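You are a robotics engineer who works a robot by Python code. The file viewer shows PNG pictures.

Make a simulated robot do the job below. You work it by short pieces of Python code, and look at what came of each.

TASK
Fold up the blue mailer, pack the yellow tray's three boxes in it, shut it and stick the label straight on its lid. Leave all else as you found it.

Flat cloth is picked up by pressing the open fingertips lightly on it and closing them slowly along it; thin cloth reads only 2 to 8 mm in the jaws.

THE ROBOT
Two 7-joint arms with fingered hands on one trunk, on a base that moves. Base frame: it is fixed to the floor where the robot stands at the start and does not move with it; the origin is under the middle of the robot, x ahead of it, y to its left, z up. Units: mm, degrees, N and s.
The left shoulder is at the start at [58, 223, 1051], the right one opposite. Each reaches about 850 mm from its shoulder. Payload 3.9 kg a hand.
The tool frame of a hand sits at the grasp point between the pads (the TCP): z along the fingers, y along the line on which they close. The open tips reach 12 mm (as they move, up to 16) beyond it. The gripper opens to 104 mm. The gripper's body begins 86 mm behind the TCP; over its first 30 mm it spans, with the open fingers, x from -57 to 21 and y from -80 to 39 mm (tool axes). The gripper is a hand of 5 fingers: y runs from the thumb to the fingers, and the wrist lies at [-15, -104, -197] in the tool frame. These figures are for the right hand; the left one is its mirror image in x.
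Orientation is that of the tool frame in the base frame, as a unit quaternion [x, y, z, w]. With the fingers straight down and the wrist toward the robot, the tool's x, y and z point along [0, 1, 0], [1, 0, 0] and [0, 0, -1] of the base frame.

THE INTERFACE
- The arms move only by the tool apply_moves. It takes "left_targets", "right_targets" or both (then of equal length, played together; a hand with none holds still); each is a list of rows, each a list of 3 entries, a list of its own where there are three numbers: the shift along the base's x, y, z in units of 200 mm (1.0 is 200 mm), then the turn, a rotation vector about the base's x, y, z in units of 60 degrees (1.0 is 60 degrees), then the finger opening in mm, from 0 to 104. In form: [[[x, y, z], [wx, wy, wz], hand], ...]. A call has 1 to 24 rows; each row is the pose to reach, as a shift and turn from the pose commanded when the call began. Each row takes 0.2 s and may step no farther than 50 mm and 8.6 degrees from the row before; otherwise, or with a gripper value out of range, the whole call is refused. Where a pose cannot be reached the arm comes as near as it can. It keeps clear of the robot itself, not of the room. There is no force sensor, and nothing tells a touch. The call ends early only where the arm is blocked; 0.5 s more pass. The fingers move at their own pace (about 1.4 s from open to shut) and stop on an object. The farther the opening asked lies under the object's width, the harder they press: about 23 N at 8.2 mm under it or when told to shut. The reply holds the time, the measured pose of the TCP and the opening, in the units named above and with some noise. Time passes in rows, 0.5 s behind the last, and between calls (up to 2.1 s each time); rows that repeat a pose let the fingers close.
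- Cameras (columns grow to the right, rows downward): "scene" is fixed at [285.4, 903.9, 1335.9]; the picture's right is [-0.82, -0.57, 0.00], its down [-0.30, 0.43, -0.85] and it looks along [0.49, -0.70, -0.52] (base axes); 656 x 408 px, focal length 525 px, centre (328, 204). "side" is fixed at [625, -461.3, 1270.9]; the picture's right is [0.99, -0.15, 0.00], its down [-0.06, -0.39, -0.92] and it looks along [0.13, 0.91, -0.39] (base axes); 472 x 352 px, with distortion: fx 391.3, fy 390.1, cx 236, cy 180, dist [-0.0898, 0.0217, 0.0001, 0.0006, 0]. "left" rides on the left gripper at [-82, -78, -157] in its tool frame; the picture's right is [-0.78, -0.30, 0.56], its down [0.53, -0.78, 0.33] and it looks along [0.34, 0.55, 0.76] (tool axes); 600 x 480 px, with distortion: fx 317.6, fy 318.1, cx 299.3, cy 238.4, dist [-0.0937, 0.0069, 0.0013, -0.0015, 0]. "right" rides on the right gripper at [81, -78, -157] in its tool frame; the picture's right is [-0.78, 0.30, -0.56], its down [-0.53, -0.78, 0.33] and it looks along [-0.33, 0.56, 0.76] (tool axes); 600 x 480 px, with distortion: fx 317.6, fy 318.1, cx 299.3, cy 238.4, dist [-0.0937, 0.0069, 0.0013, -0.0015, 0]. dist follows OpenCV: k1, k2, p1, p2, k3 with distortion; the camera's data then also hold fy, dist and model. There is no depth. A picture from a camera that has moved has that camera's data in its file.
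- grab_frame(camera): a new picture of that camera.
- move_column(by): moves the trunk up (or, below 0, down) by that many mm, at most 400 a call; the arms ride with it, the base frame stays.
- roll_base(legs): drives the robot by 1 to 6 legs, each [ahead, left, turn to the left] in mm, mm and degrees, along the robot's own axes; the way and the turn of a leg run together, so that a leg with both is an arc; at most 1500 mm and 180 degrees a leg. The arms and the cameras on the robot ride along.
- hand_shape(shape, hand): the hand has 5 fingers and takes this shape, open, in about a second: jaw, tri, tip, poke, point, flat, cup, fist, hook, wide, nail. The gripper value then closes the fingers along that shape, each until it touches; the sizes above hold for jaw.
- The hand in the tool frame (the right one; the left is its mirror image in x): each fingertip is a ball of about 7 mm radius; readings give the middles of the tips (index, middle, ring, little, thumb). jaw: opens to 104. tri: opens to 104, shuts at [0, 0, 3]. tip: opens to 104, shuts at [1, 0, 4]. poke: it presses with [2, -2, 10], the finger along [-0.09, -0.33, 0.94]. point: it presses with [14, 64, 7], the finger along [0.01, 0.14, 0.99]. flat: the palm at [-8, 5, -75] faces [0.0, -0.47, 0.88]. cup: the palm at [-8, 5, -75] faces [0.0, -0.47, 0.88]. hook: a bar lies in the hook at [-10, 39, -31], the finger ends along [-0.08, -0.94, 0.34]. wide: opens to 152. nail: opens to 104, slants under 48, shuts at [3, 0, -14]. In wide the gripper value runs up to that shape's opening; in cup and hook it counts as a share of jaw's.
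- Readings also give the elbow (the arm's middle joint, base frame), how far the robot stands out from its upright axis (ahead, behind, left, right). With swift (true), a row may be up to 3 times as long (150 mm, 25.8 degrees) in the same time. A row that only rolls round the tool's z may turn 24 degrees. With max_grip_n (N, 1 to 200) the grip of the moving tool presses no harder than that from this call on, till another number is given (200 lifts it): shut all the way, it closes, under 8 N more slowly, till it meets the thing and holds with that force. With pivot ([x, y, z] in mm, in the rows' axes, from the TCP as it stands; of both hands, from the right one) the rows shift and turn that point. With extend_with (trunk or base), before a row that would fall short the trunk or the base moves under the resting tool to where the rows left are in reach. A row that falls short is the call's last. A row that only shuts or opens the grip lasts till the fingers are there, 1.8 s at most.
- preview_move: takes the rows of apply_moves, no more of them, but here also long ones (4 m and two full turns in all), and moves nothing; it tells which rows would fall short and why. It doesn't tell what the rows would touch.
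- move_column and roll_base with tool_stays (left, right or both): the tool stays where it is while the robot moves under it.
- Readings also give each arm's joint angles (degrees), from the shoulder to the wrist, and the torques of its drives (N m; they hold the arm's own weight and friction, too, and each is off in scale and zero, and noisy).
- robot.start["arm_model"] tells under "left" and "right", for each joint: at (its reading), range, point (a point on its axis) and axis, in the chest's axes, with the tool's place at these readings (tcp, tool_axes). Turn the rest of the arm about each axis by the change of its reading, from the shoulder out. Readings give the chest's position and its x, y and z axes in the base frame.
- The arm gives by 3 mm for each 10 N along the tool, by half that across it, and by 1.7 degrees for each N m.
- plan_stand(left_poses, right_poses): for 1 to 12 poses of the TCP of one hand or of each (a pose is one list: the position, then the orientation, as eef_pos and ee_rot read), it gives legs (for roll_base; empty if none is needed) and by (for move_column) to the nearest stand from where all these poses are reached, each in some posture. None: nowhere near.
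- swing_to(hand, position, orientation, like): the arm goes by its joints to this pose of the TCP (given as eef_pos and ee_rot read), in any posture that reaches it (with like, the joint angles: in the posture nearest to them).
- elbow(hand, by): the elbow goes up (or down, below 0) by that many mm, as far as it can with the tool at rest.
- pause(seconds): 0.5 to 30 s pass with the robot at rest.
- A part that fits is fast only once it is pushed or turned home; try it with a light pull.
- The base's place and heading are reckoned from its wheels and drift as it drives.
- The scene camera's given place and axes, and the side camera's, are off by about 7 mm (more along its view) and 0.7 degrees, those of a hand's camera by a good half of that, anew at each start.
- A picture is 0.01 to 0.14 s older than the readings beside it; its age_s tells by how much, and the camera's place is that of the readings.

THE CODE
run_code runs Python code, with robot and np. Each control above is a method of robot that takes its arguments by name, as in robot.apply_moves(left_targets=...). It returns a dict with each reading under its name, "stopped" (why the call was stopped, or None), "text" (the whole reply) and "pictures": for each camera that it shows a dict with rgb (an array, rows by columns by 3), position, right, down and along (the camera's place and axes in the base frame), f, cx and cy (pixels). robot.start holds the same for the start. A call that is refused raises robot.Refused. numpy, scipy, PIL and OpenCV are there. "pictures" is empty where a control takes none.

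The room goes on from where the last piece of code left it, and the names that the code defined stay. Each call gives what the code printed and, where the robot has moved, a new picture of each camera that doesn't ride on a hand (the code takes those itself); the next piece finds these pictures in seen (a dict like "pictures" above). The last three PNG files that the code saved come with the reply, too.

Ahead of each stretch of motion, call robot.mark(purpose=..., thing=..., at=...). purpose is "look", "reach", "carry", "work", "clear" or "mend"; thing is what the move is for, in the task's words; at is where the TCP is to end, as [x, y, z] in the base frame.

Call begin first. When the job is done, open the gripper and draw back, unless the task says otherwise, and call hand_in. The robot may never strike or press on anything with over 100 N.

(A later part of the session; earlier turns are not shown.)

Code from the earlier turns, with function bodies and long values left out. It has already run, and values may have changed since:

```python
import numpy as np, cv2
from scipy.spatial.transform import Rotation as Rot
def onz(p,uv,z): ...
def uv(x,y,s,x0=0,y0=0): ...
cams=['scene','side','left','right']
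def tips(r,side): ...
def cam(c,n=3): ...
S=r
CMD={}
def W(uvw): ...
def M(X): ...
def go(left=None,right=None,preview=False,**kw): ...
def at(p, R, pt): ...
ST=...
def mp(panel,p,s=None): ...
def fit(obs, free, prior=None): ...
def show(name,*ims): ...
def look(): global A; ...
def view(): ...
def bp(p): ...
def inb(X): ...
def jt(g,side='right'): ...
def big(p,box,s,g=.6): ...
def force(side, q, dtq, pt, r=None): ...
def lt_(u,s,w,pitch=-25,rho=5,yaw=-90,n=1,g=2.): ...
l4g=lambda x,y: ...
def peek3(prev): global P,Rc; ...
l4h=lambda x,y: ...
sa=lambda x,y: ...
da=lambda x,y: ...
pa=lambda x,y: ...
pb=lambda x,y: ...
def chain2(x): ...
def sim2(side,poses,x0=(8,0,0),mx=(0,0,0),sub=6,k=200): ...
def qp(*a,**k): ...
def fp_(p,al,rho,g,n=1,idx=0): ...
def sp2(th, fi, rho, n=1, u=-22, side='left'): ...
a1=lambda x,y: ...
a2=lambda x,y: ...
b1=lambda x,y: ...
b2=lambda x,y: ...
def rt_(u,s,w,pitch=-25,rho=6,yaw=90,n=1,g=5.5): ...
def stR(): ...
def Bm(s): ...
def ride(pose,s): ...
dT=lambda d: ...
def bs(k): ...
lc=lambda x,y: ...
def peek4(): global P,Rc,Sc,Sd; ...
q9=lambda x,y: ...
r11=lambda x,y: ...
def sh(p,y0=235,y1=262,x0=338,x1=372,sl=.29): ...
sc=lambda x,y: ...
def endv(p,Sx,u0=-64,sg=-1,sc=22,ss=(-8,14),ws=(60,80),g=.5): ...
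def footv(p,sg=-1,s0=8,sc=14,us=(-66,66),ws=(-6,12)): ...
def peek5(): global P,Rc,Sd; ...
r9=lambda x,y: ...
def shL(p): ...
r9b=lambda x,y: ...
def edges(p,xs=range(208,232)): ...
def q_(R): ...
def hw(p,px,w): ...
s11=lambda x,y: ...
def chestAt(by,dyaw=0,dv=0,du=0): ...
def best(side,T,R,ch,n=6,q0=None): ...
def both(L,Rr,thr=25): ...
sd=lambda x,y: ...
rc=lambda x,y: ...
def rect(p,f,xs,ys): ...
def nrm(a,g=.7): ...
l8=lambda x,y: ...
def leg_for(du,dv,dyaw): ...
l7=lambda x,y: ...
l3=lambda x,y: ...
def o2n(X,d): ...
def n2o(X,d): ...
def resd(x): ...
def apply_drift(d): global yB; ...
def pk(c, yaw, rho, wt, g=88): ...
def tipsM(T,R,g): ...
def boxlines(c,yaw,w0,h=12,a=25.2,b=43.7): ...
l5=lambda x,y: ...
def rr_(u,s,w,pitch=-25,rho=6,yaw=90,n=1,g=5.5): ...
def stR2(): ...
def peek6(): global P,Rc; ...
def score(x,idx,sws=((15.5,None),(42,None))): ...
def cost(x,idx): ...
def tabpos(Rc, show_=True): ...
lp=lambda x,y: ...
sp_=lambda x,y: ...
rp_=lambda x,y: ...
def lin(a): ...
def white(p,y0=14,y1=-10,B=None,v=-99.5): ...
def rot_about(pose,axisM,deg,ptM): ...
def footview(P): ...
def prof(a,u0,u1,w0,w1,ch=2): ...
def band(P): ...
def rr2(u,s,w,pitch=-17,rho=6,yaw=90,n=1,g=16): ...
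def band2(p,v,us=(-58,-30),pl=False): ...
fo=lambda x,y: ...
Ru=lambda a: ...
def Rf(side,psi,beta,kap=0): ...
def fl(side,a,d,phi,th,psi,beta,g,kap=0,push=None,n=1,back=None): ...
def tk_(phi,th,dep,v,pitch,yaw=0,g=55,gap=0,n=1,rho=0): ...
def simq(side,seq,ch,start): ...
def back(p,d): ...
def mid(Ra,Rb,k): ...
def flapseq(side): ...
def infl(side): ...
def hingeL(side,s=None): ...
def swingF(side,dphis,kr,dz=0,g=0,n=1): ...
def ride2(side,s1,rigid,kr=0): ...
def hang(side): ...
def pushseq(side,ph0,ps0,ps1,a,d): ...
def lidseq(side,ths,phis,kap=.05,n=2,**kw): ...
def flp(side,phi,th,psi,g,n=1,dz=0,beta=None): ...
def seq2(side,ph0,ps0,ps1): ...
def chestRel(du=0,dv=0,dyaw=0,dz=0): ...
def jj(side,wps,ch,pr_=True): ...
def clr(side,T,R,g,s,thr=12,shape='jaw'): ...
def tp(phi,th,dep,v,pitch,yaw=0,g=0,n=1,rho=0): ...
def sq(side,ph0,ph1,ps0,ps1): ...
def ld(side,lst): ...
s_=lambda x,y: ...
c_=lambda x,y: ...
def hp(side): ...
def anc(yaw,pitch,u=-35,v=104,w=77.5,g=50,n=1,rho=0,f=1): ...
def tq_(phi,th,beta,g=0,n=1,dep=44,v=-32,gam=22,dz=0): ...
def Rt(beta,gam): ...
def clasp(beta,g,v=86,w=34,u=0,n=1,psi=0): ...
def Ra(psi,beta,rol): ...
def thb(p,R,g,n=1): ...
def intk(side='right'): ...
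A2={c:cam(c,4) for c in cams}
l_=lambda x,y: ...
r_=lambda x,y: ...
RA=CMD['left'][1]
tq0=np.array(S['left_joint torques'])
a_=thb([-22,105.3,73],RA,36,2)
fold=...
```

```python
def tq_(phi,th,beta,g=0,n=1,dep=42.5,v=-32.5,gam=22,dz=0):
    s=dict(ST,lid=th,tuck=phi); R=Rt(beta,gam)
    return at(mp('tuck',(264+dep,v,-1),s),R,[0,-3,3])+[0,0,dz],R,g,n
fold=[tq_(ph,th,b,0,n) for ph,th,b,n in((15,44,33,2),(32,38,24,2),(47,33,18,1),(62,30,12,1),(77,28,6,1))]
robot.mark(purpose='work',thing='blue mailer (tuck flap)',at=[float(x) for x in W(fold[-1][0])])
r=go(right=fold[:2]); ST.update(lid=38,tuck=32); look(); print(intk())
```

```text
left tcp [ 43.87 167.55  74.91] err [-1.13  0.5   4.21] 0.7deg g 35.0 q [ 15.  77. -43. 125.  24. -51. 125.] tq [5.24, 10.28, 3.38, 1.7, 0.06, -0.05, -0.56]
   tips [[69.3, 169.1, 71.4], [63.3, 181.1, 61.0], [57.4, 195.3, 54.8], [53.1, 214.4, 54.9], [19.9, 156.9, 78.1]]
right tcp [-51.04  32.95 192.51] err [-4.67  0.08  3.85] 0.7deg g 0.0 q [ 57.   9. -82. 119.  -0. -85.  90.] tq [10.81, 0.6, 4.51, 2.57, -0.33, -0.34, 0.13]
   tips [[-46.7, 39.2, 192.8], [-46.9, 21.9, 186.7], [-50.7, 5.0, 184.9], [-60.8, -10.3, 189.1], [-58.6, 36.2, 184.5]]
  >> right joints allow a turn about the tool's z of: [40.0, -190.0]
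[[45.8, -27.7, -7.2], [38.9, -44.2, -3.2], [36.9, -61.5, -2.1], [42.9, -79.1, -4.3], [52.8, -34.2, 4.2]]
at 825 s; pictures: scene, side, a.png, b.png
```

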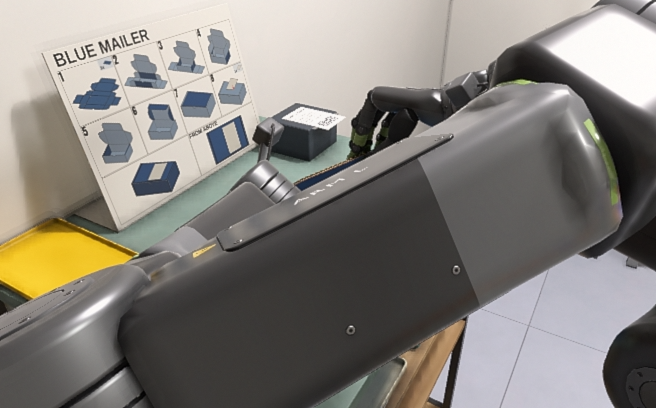

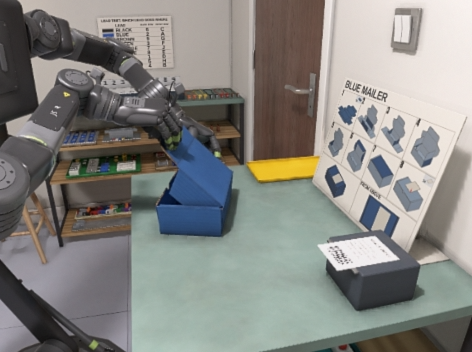

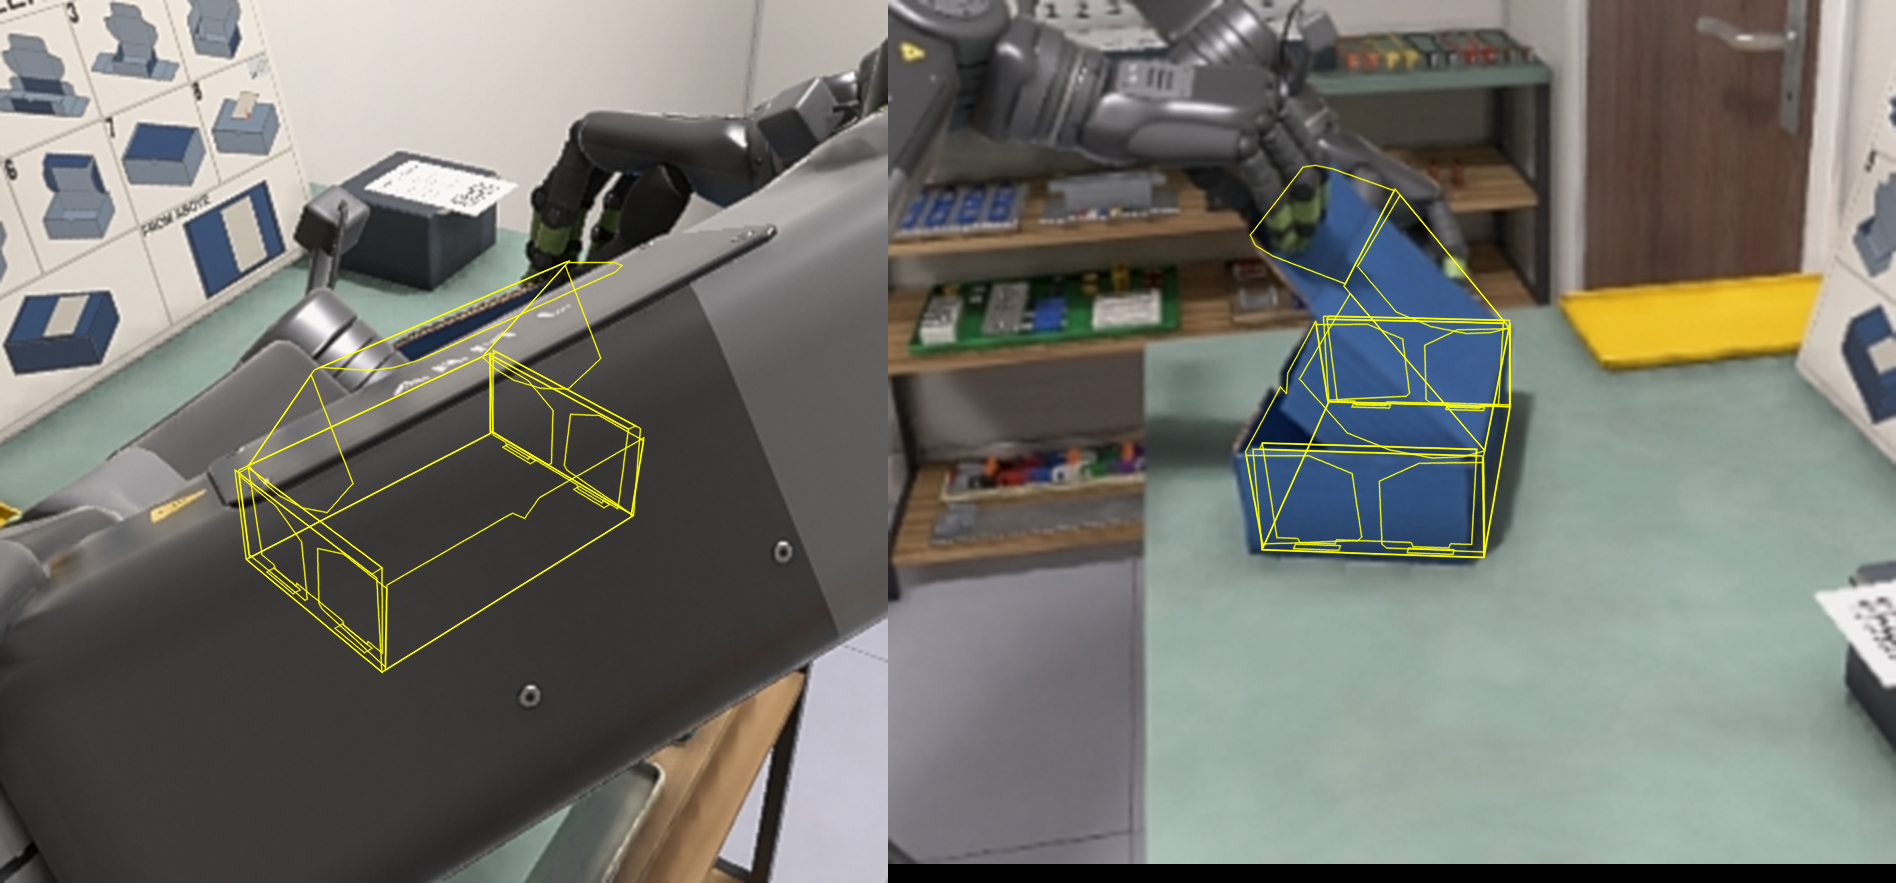

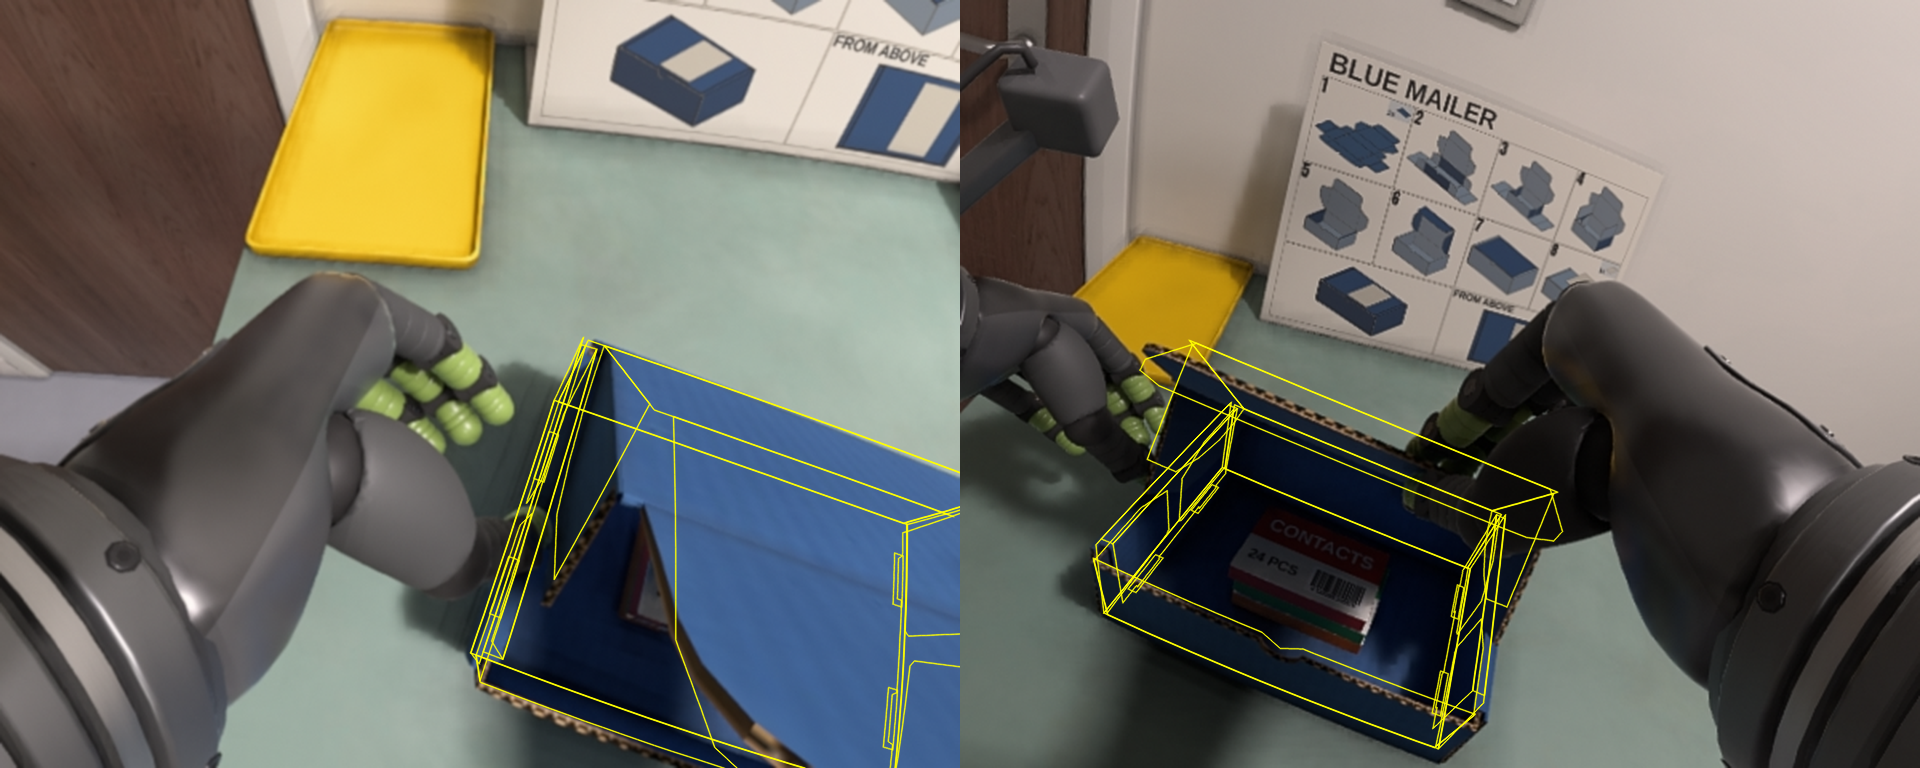

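```python
A2={c:cam(c,4) for c in cams}
show('a.png',big(A2['side'],(145,115,250,240),8,0.6),big(A2['right'],(60,200,400,480),3,0.5))
show('b.png',big(A2['left'],(270,200,530,480),4,0.5))
```

```text
at 825 s; pictures: a.png, b.png
```

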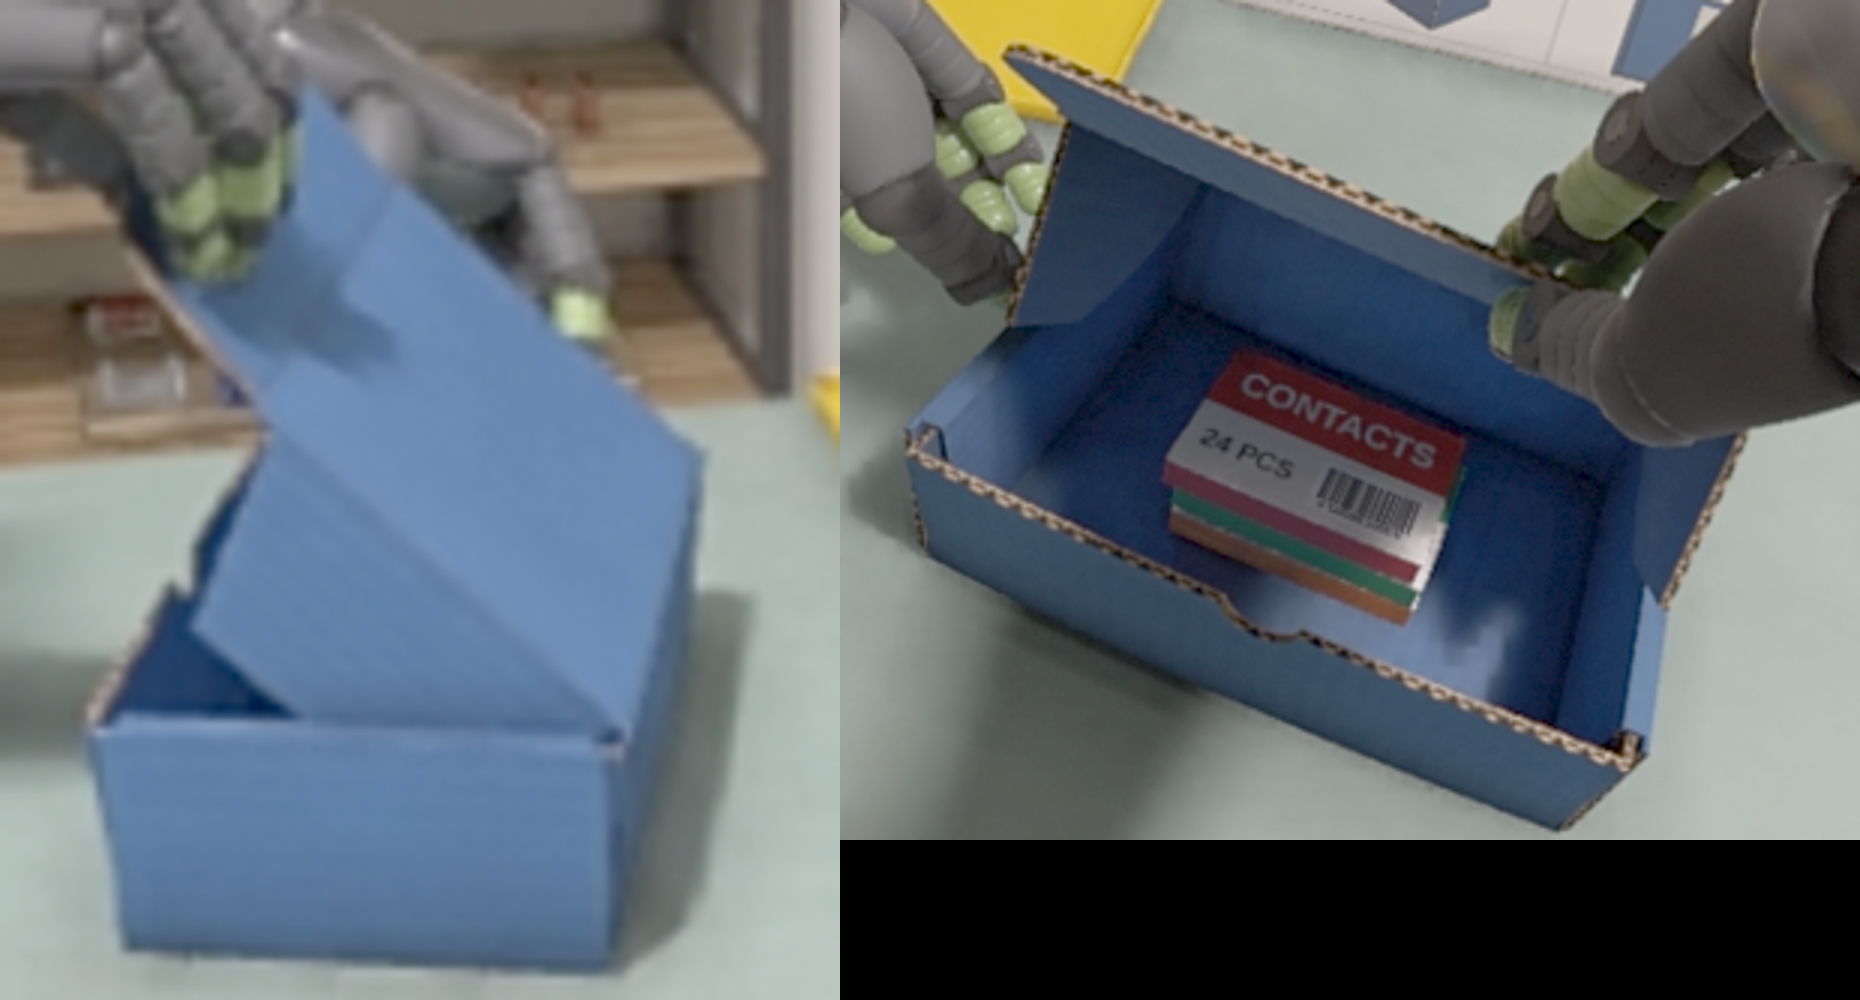

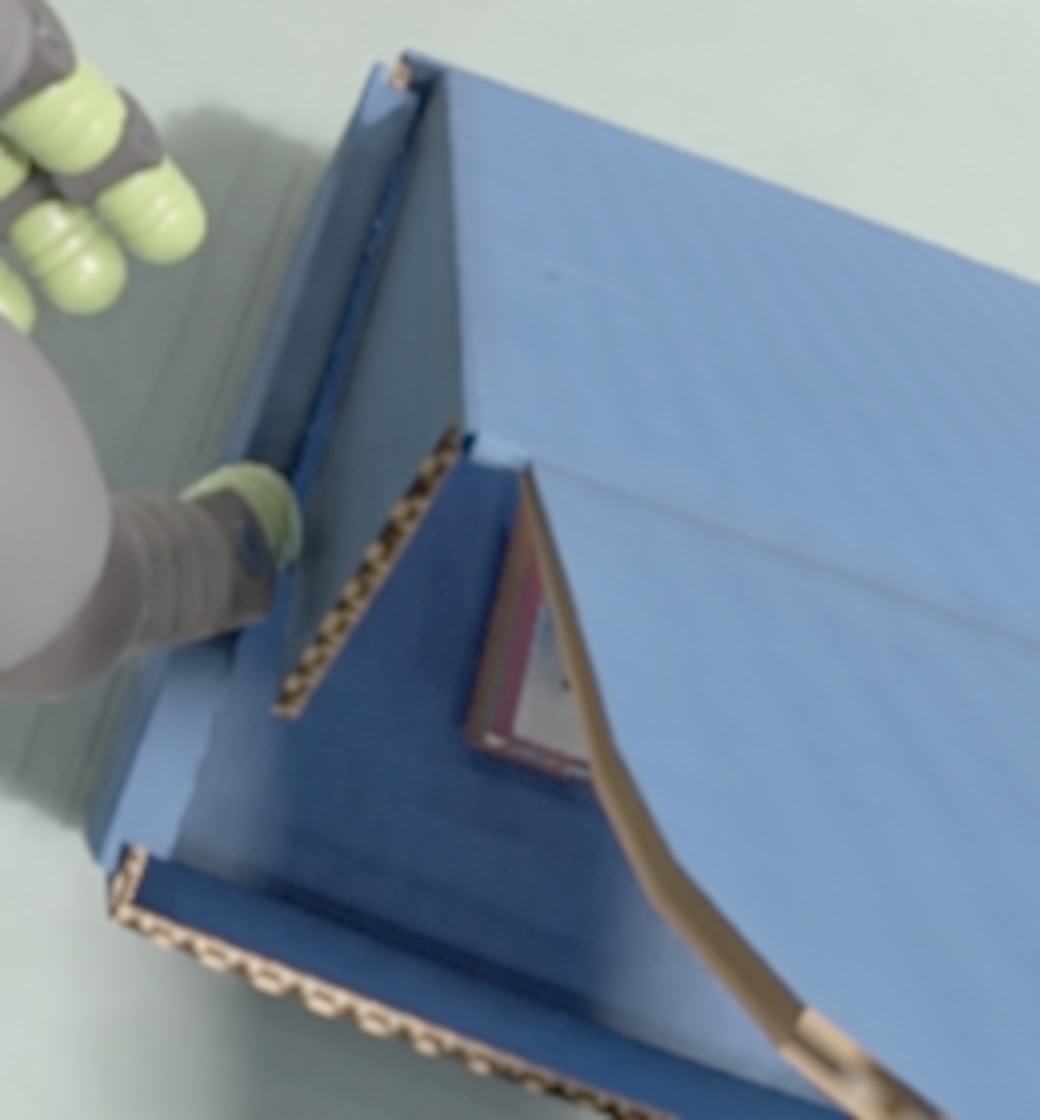

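```python
l_=lambda x,y:uv(x,y,4,270,200); r_=lambda x,y:uv(x-840,y,3,60,200)
ST.update(lid=48,tuck=-10)
fit([(A2['left'],l_(470,440),'lid',(264,98,-1)),(A2['left'],l_(405,57),'back',(135.5,104.5,-1)),(A2['left'],l_(118,912),'front',(-134,104.5,-1)),(A2['left'],l_(285,710),'dustL',(236,155.3,-1)),(A2['left'],l_(150,852),'spL',(-66,179.5,-2)),(A2['left'],l_(795,1030),'tuck',(326,73,-1)),
     (A2['right'],r_(1060,115),'lid',(264,97,-1)),(A2['right'],r_(912,450),'front',(-134,104.5,-1)),(A2['right'],r_(1635,762),'front',(-134,-104.5,-1)),(A2['right'],r_(1010,322),'dustL',(236,155.3,-1)),(A2['right'],r_(1668,602),'dustR',(236,-155.3,-1)),
     (A2['side'],s_(125,946),'base',(-68,-107,-2)),(A2['side'],s_(612,964),'base',(68,-107,-2)),(A2['side'],s_(397,180),'lid',(264,97,-1)),(A2['side'],s_(262,410),'lid',(264,-97,-1)),
     (A2['side'],s_(195,625),'dustR',(236,-155.3,-1))],['u','v','yaw','lid','back','front','dustL','dustR','tuck']); yB=ST['yaw']
print(intk(),inb(M(tips(S,'left'))).round(1).tolist())
print('pin cmd',inb(M(CMD['right'][0]+CMD['right'][1]@np.array([0,-3,3]))).round(1),'act',inb(M(tips(S,'right')))[[0,4]].mean(0).round(1),'hinge',inb(mp('lid',(135.5,0,0))).round(1))
```

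```text
{'u': 6.8, 'v': 49.7, 'yaw': -19.2, 'lid': 55.1, 'back': 84.7, 'front': 85.5, 'dustL': 92.1, 'dustR': 84.6, 'tuck': -18.9} res [[-5.5, -1.0], [2.6, -7.5], [-0.7, -0.4], [-0.2, -7.7], [-1.0, 0.5], [92.4, 1.3], [-1.0, 1.5], [-1.9, -0.6], [-4.6, -0.6], [1.6, 1.1], [-0.4, 1.3], [1.1, -0.0], [1.5, 0.8], [1.1, 1.9], [0.6, 1.5], [2.3, 3.3]]
[[48.5, -27.5, -1.0], [40.4, -43.9, -2.6], [37.9, -61.1, -3.4], [43.8, -78.8, -1.7], [46.6, -34.2, 12.1]] [[19.8, 133.4, 71.4], [10.2, 142.7, 61.0], [-0.1, 154.1, 54.8], [-10.4, 170.8, 54.9], [-22.8, 105.6, 78.1]]
pin cmd [[-46.3 -32.2 184.9]] act [-52.3 -30.8 188.6] hinge [[74.2  0.  67.2]]
at 825 s; pictures: none, as the robot has not moved
```

```python
ST.update(lid=52,tuck=-12)
obs=[(A2['left'],l_(470,440),'lid',(264,98,-1)),(A2['left'],l_(405,57),'back',(135.5,104.5,-1)),(A2['left'],l_(118,912),'front',(-134,104.5,-1)),(A2['left'],l_(285,710),'dustL',(236,155.3,-1)),(A2['left'],l_(150,852),'spL',(-66,179.5,-2)),
     (A2['right'],r_(1060,115),'lid',(264,97,-1)),(A2['right'],r_(912,450),'front',(-134,104.5,-1)),(A2['right'],r_(1635,762),'front',(-134,-104.5,-1)),(A2['right'],r_(1010,322),'dustL',(236,155.3,-1)),(A2['right'],r_(1668,602),'dustR',(236,-155.3,-1)),
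     (A2['side'],s_(125,946),'base',(-68,-107,-2)),(A2['side'],s_(612,964),'base',(68,-107,-2)),(A2['side'],s_(397,180),'lid',(264,97,-1)),(A2['side'],s_(262,410),'lid',(264,-97,-1)),
     (A2['side'],s_(195,625),'dustR',(236,-155.3,-1))]
fit(obs,['u','v','yaw','lid','back','front','dustL','dustR']); yB=ST['yaw']
for tk in(-6,-10,-14): ST['tuck']=tk; print(tk,intk())
print('pin cmd',inb(M(CMD['right'][0]+CMD['right'][1]@np.array([0,-3,3]))).round(1),'act',inb(M(tips(S,'right')))[[0,4]].mean(0).round(1),'hinge',inb(mp('lid',(135.5,0,0))).round(1))
ST['tuck']=-11; A=A2; view()
```

```text
{'u': 6.9, 'v': 48.8, 'yaw': -19.0, 'lid': 47.9, 'back': 89.3, 'front': 85.4, 'dustL': 91.8, 'dustR': 87.3} res [[0.0, -0.1], [1.7, -1.8], [1.0, 0.3], [0.2, 0.4], [0.7, 0.9], [-0.7, -2.1], [-0.9, -0.0], [-3.4, -0.8], [-1.0, 0.4], [-0.4, 1.5], [1.2, 0.2], [1.8, 0.9], [0.5, 0.2], [-0.0, -0.5], [0.6, 0.5]]
-6 [[43.1, -26.6, -7.2], [35.0, -43.0, -7.3], [32.4, -60.2, -7.6], [38.5, -77.9, -6.9], [43.7, -33.2, 6.0]]
-10 [[43.6, -26.6, -4.2], [35.5, -43.0, -4.8], [32.9, -60.2, -5.3], [39.0, -77.9, -4.2], [43.2, -33.2, 9.1]]
-14 [[43.9, -26.6, -1.1], [35.8, -43.0, -2.4], [33.3, -60.2, -3.0], [39.2, -77.9, -1.5], [42.6, -33.2, 12.1]]
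pin cmd [[-46.8 -31.3 184.9]] act [-52.7 -29.9 188.6] hinge [[68.9  0.  67.5]]
at 825 s; pictures: a.png, b.png
```

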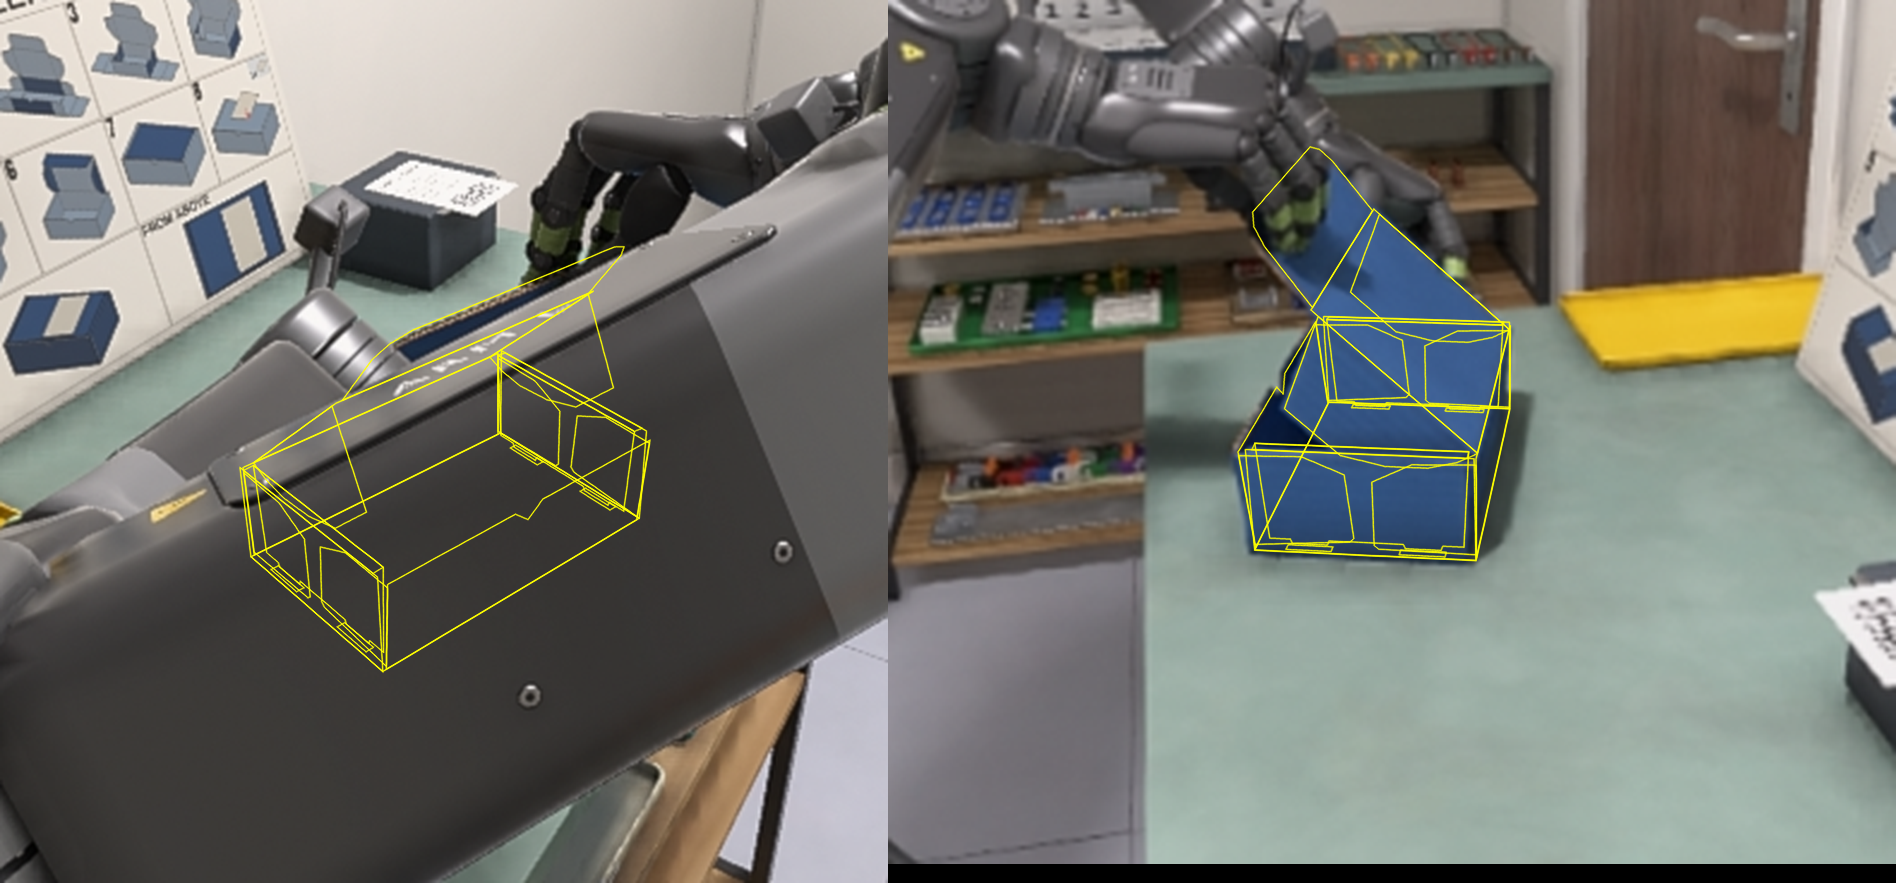

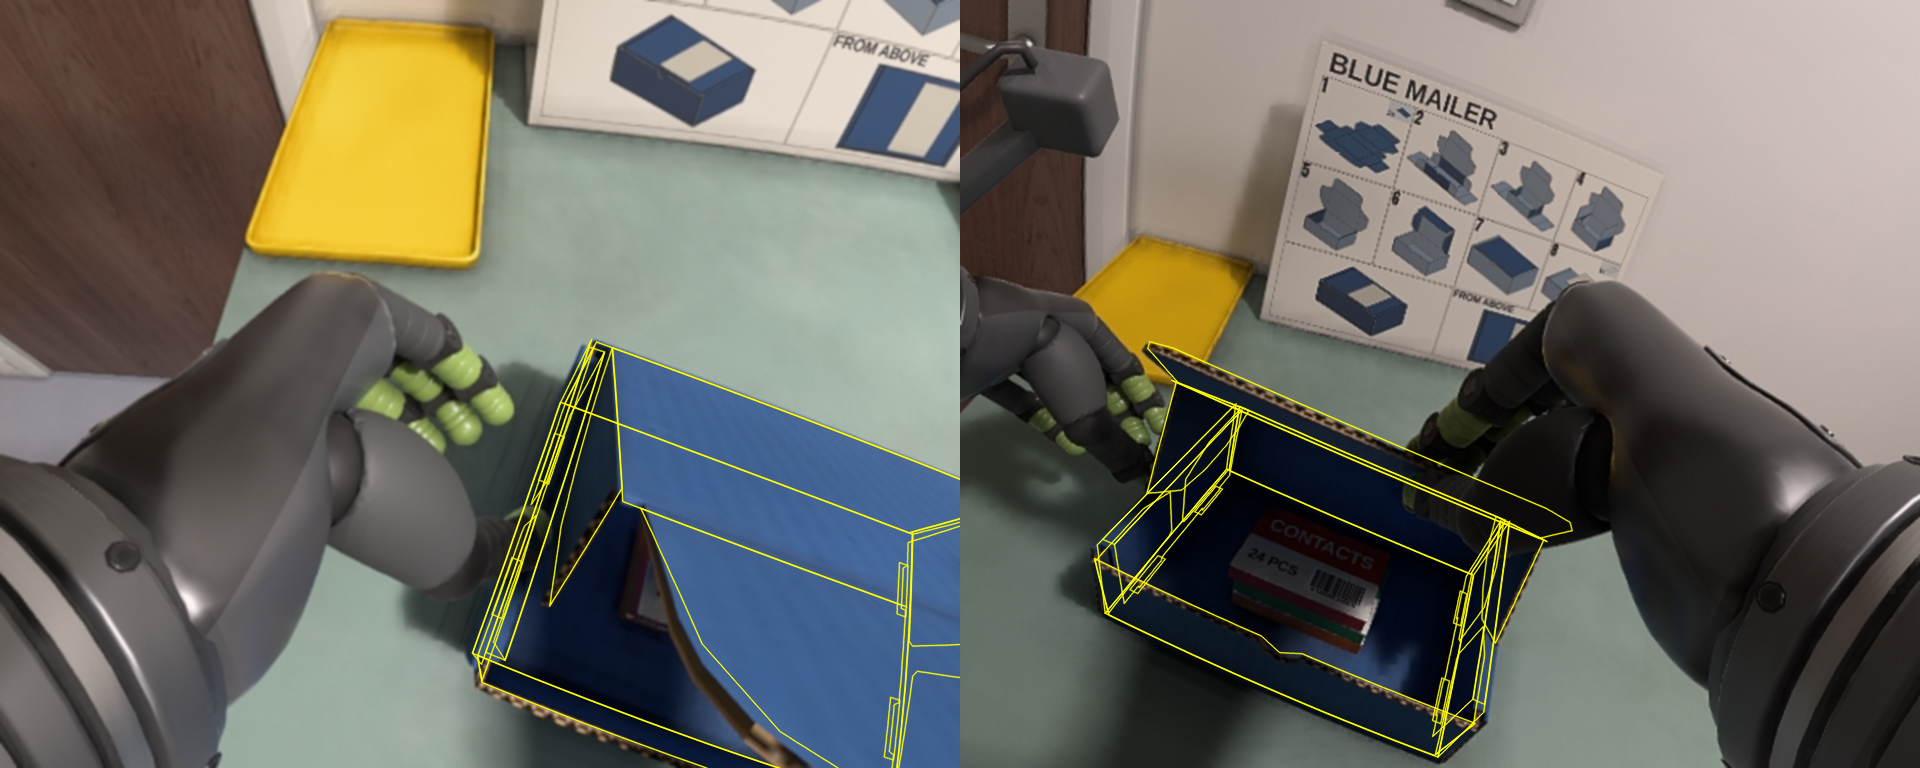

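```python
Rq=CMD['right'][1]; vq=inb(M(CMD['right'][0]+Rq@np.array([0,-3,3])))[0,1]
def pol(al,r,beta,n=1,g=0):
    R=Rt(beta,23.2); h=inb(mp('lid',(135.5,0,0)))[0]; a=np.radians(al)
    return at(bp([h[0]-r*np.sin(a),vq,h[2]+r*np.cos(a)]),R,[0,-3,3]),R,g,n
def pinpol():
    h=inb(mp('lid',(135.5,0,0)))[0]; o=[]
    for p in (inb(M(CMD['right'][0]+CMD['right'][1]@np.array([0,-3,3])))[0],inb(M(tips(S,'right')))[[0,4]].mean(0)):
        d=p-h; o.append((round(float(np.degrees(np.arctan2(-d[0],d[2]))),1),round(float(np.hypot(d[0],d[2])),1)))
    return o
print(pinpol(),np.degrees(Rot.from_matrix(Rt(24,23.2)@Rq.T).magnitude()))
robot.mark(purpose='mend',thing='blue mailer (tuck flap)',at=[float(x) for x in W(pol(58,167,16)[0])])
r=go(right=[pol(47,170.5,23),pol(52,171,21),pol(56.5,170,18),pol(58.5,167.5,15)],max_grip_n=10)
print(pinpol()); ST.update(lid=54,tuck=20); look(); print(intk())
```

```text
[(44.6, 164.8), (45.1, 171.6)] 1.3279741692348785
left tcp [ 45.39 165.32  75.61] err [ 0.39 -1.73  4.91] 0.8deg g 34.5 q [ 15.  77. -43. 125.  24. -51. 125.] tq [4.41, 10.25, 2.77, 1.47, 0.04, -0.23, -0.56]
   tips [[70.8, 166.9, 72.0], [64.8, 178.9, 61.7], [58.8, 193.0, 55.4], [54.5, 212.1, 55.5], [21.5, 154.8, 78.4]]
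right tcp [-72.57  40.51 162.61] err [-1.04 -0.94  4.16] 1.1deg g 0.0 q [ 54.   8. -82. 120.   5. -87.  92.] tq [9.19, -1.11, 3.69, 3.51, 0.11, 0.38, 0.44]
   tips [[-68.1, 46.7, 162.7], [-67.6, 29.2, 155.6], [-72.9, 14.5, 154.3], [-82.2, -3.2, 158.4], [-81.1, 44.4, 155.9]]
  >> right joints allow a turn about the tool's z of: [40.0, -190.0]
[(58.5, 167.5), (57.6, 171.5)]
[[39.9, -26.5, -6.2], [31.9, -42.8, -1.2], [31.7, -58.5, 0.2], [35.8, -78.2, -2.9], [48.9, -32.8, 3.7]]
at 826 s; pictures: scene, side, a.png, b.png
```

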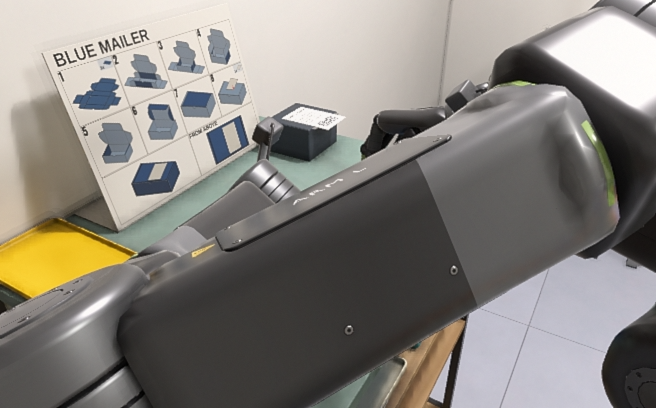

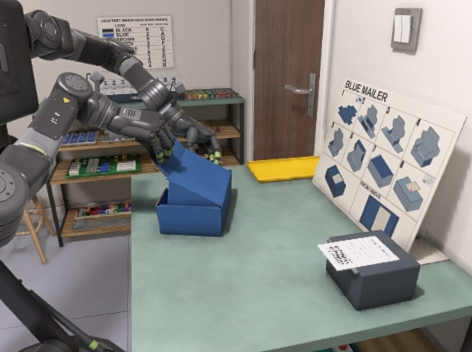

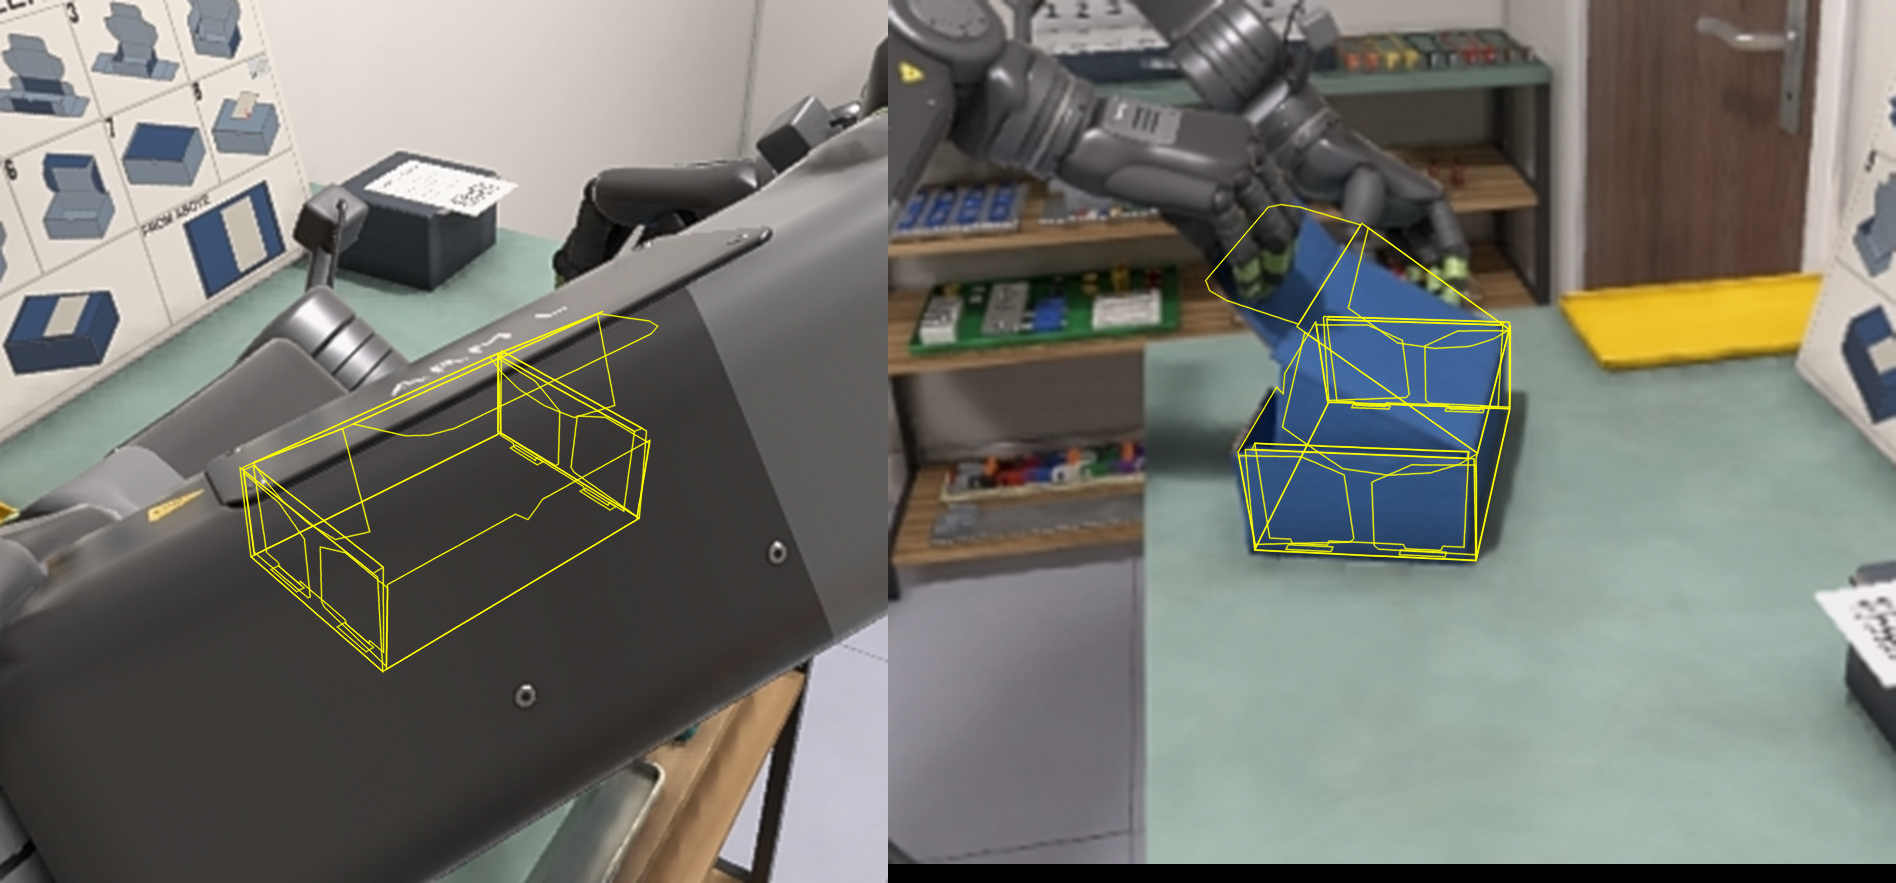

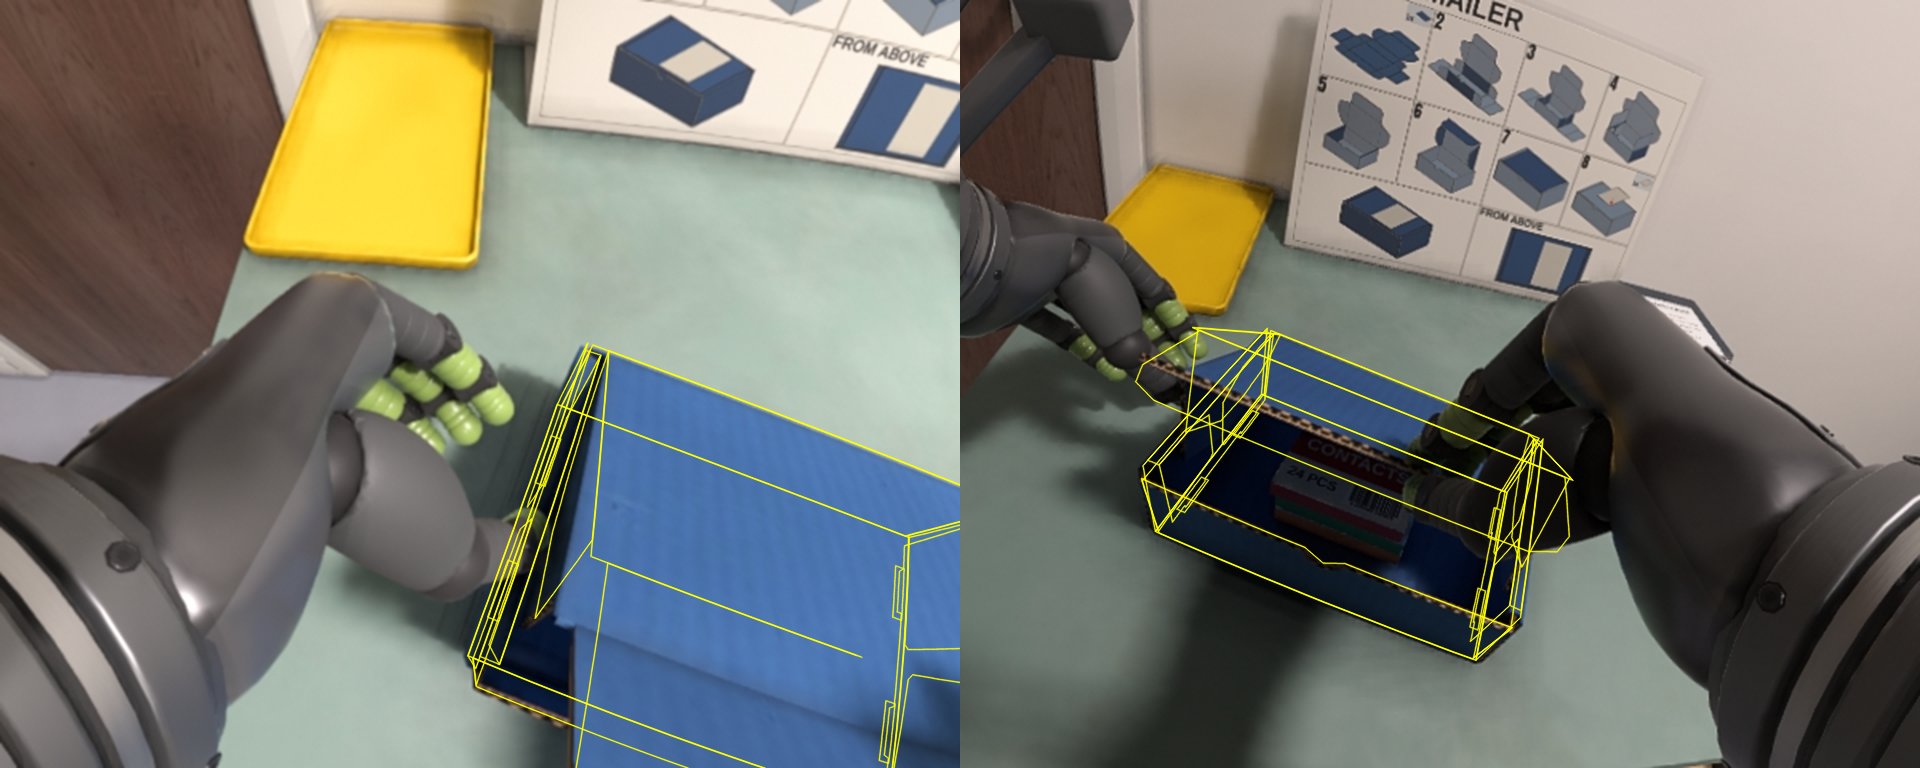

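```python
print(S['right_fingertips'])
A2={c:cam(c,4) for c in cams}
show('a.png',big(A2['side'],(135,105,250,240),8,0.6),big(A2['right'],(90,190,400,440),3,0.5))
show('b.png',big(A2['left'],(270,200,530,480),4,0.5))
```

```text
[[6.5, 2.2, 3.3], [-11.9, 6.1, 4.8], [-26.8, 5.4, -0.1], [-43.1, 3.5, -12.1], [-0.6, -10.8, 4.0]]
at 826 s; pictures: a.png, b.png
```

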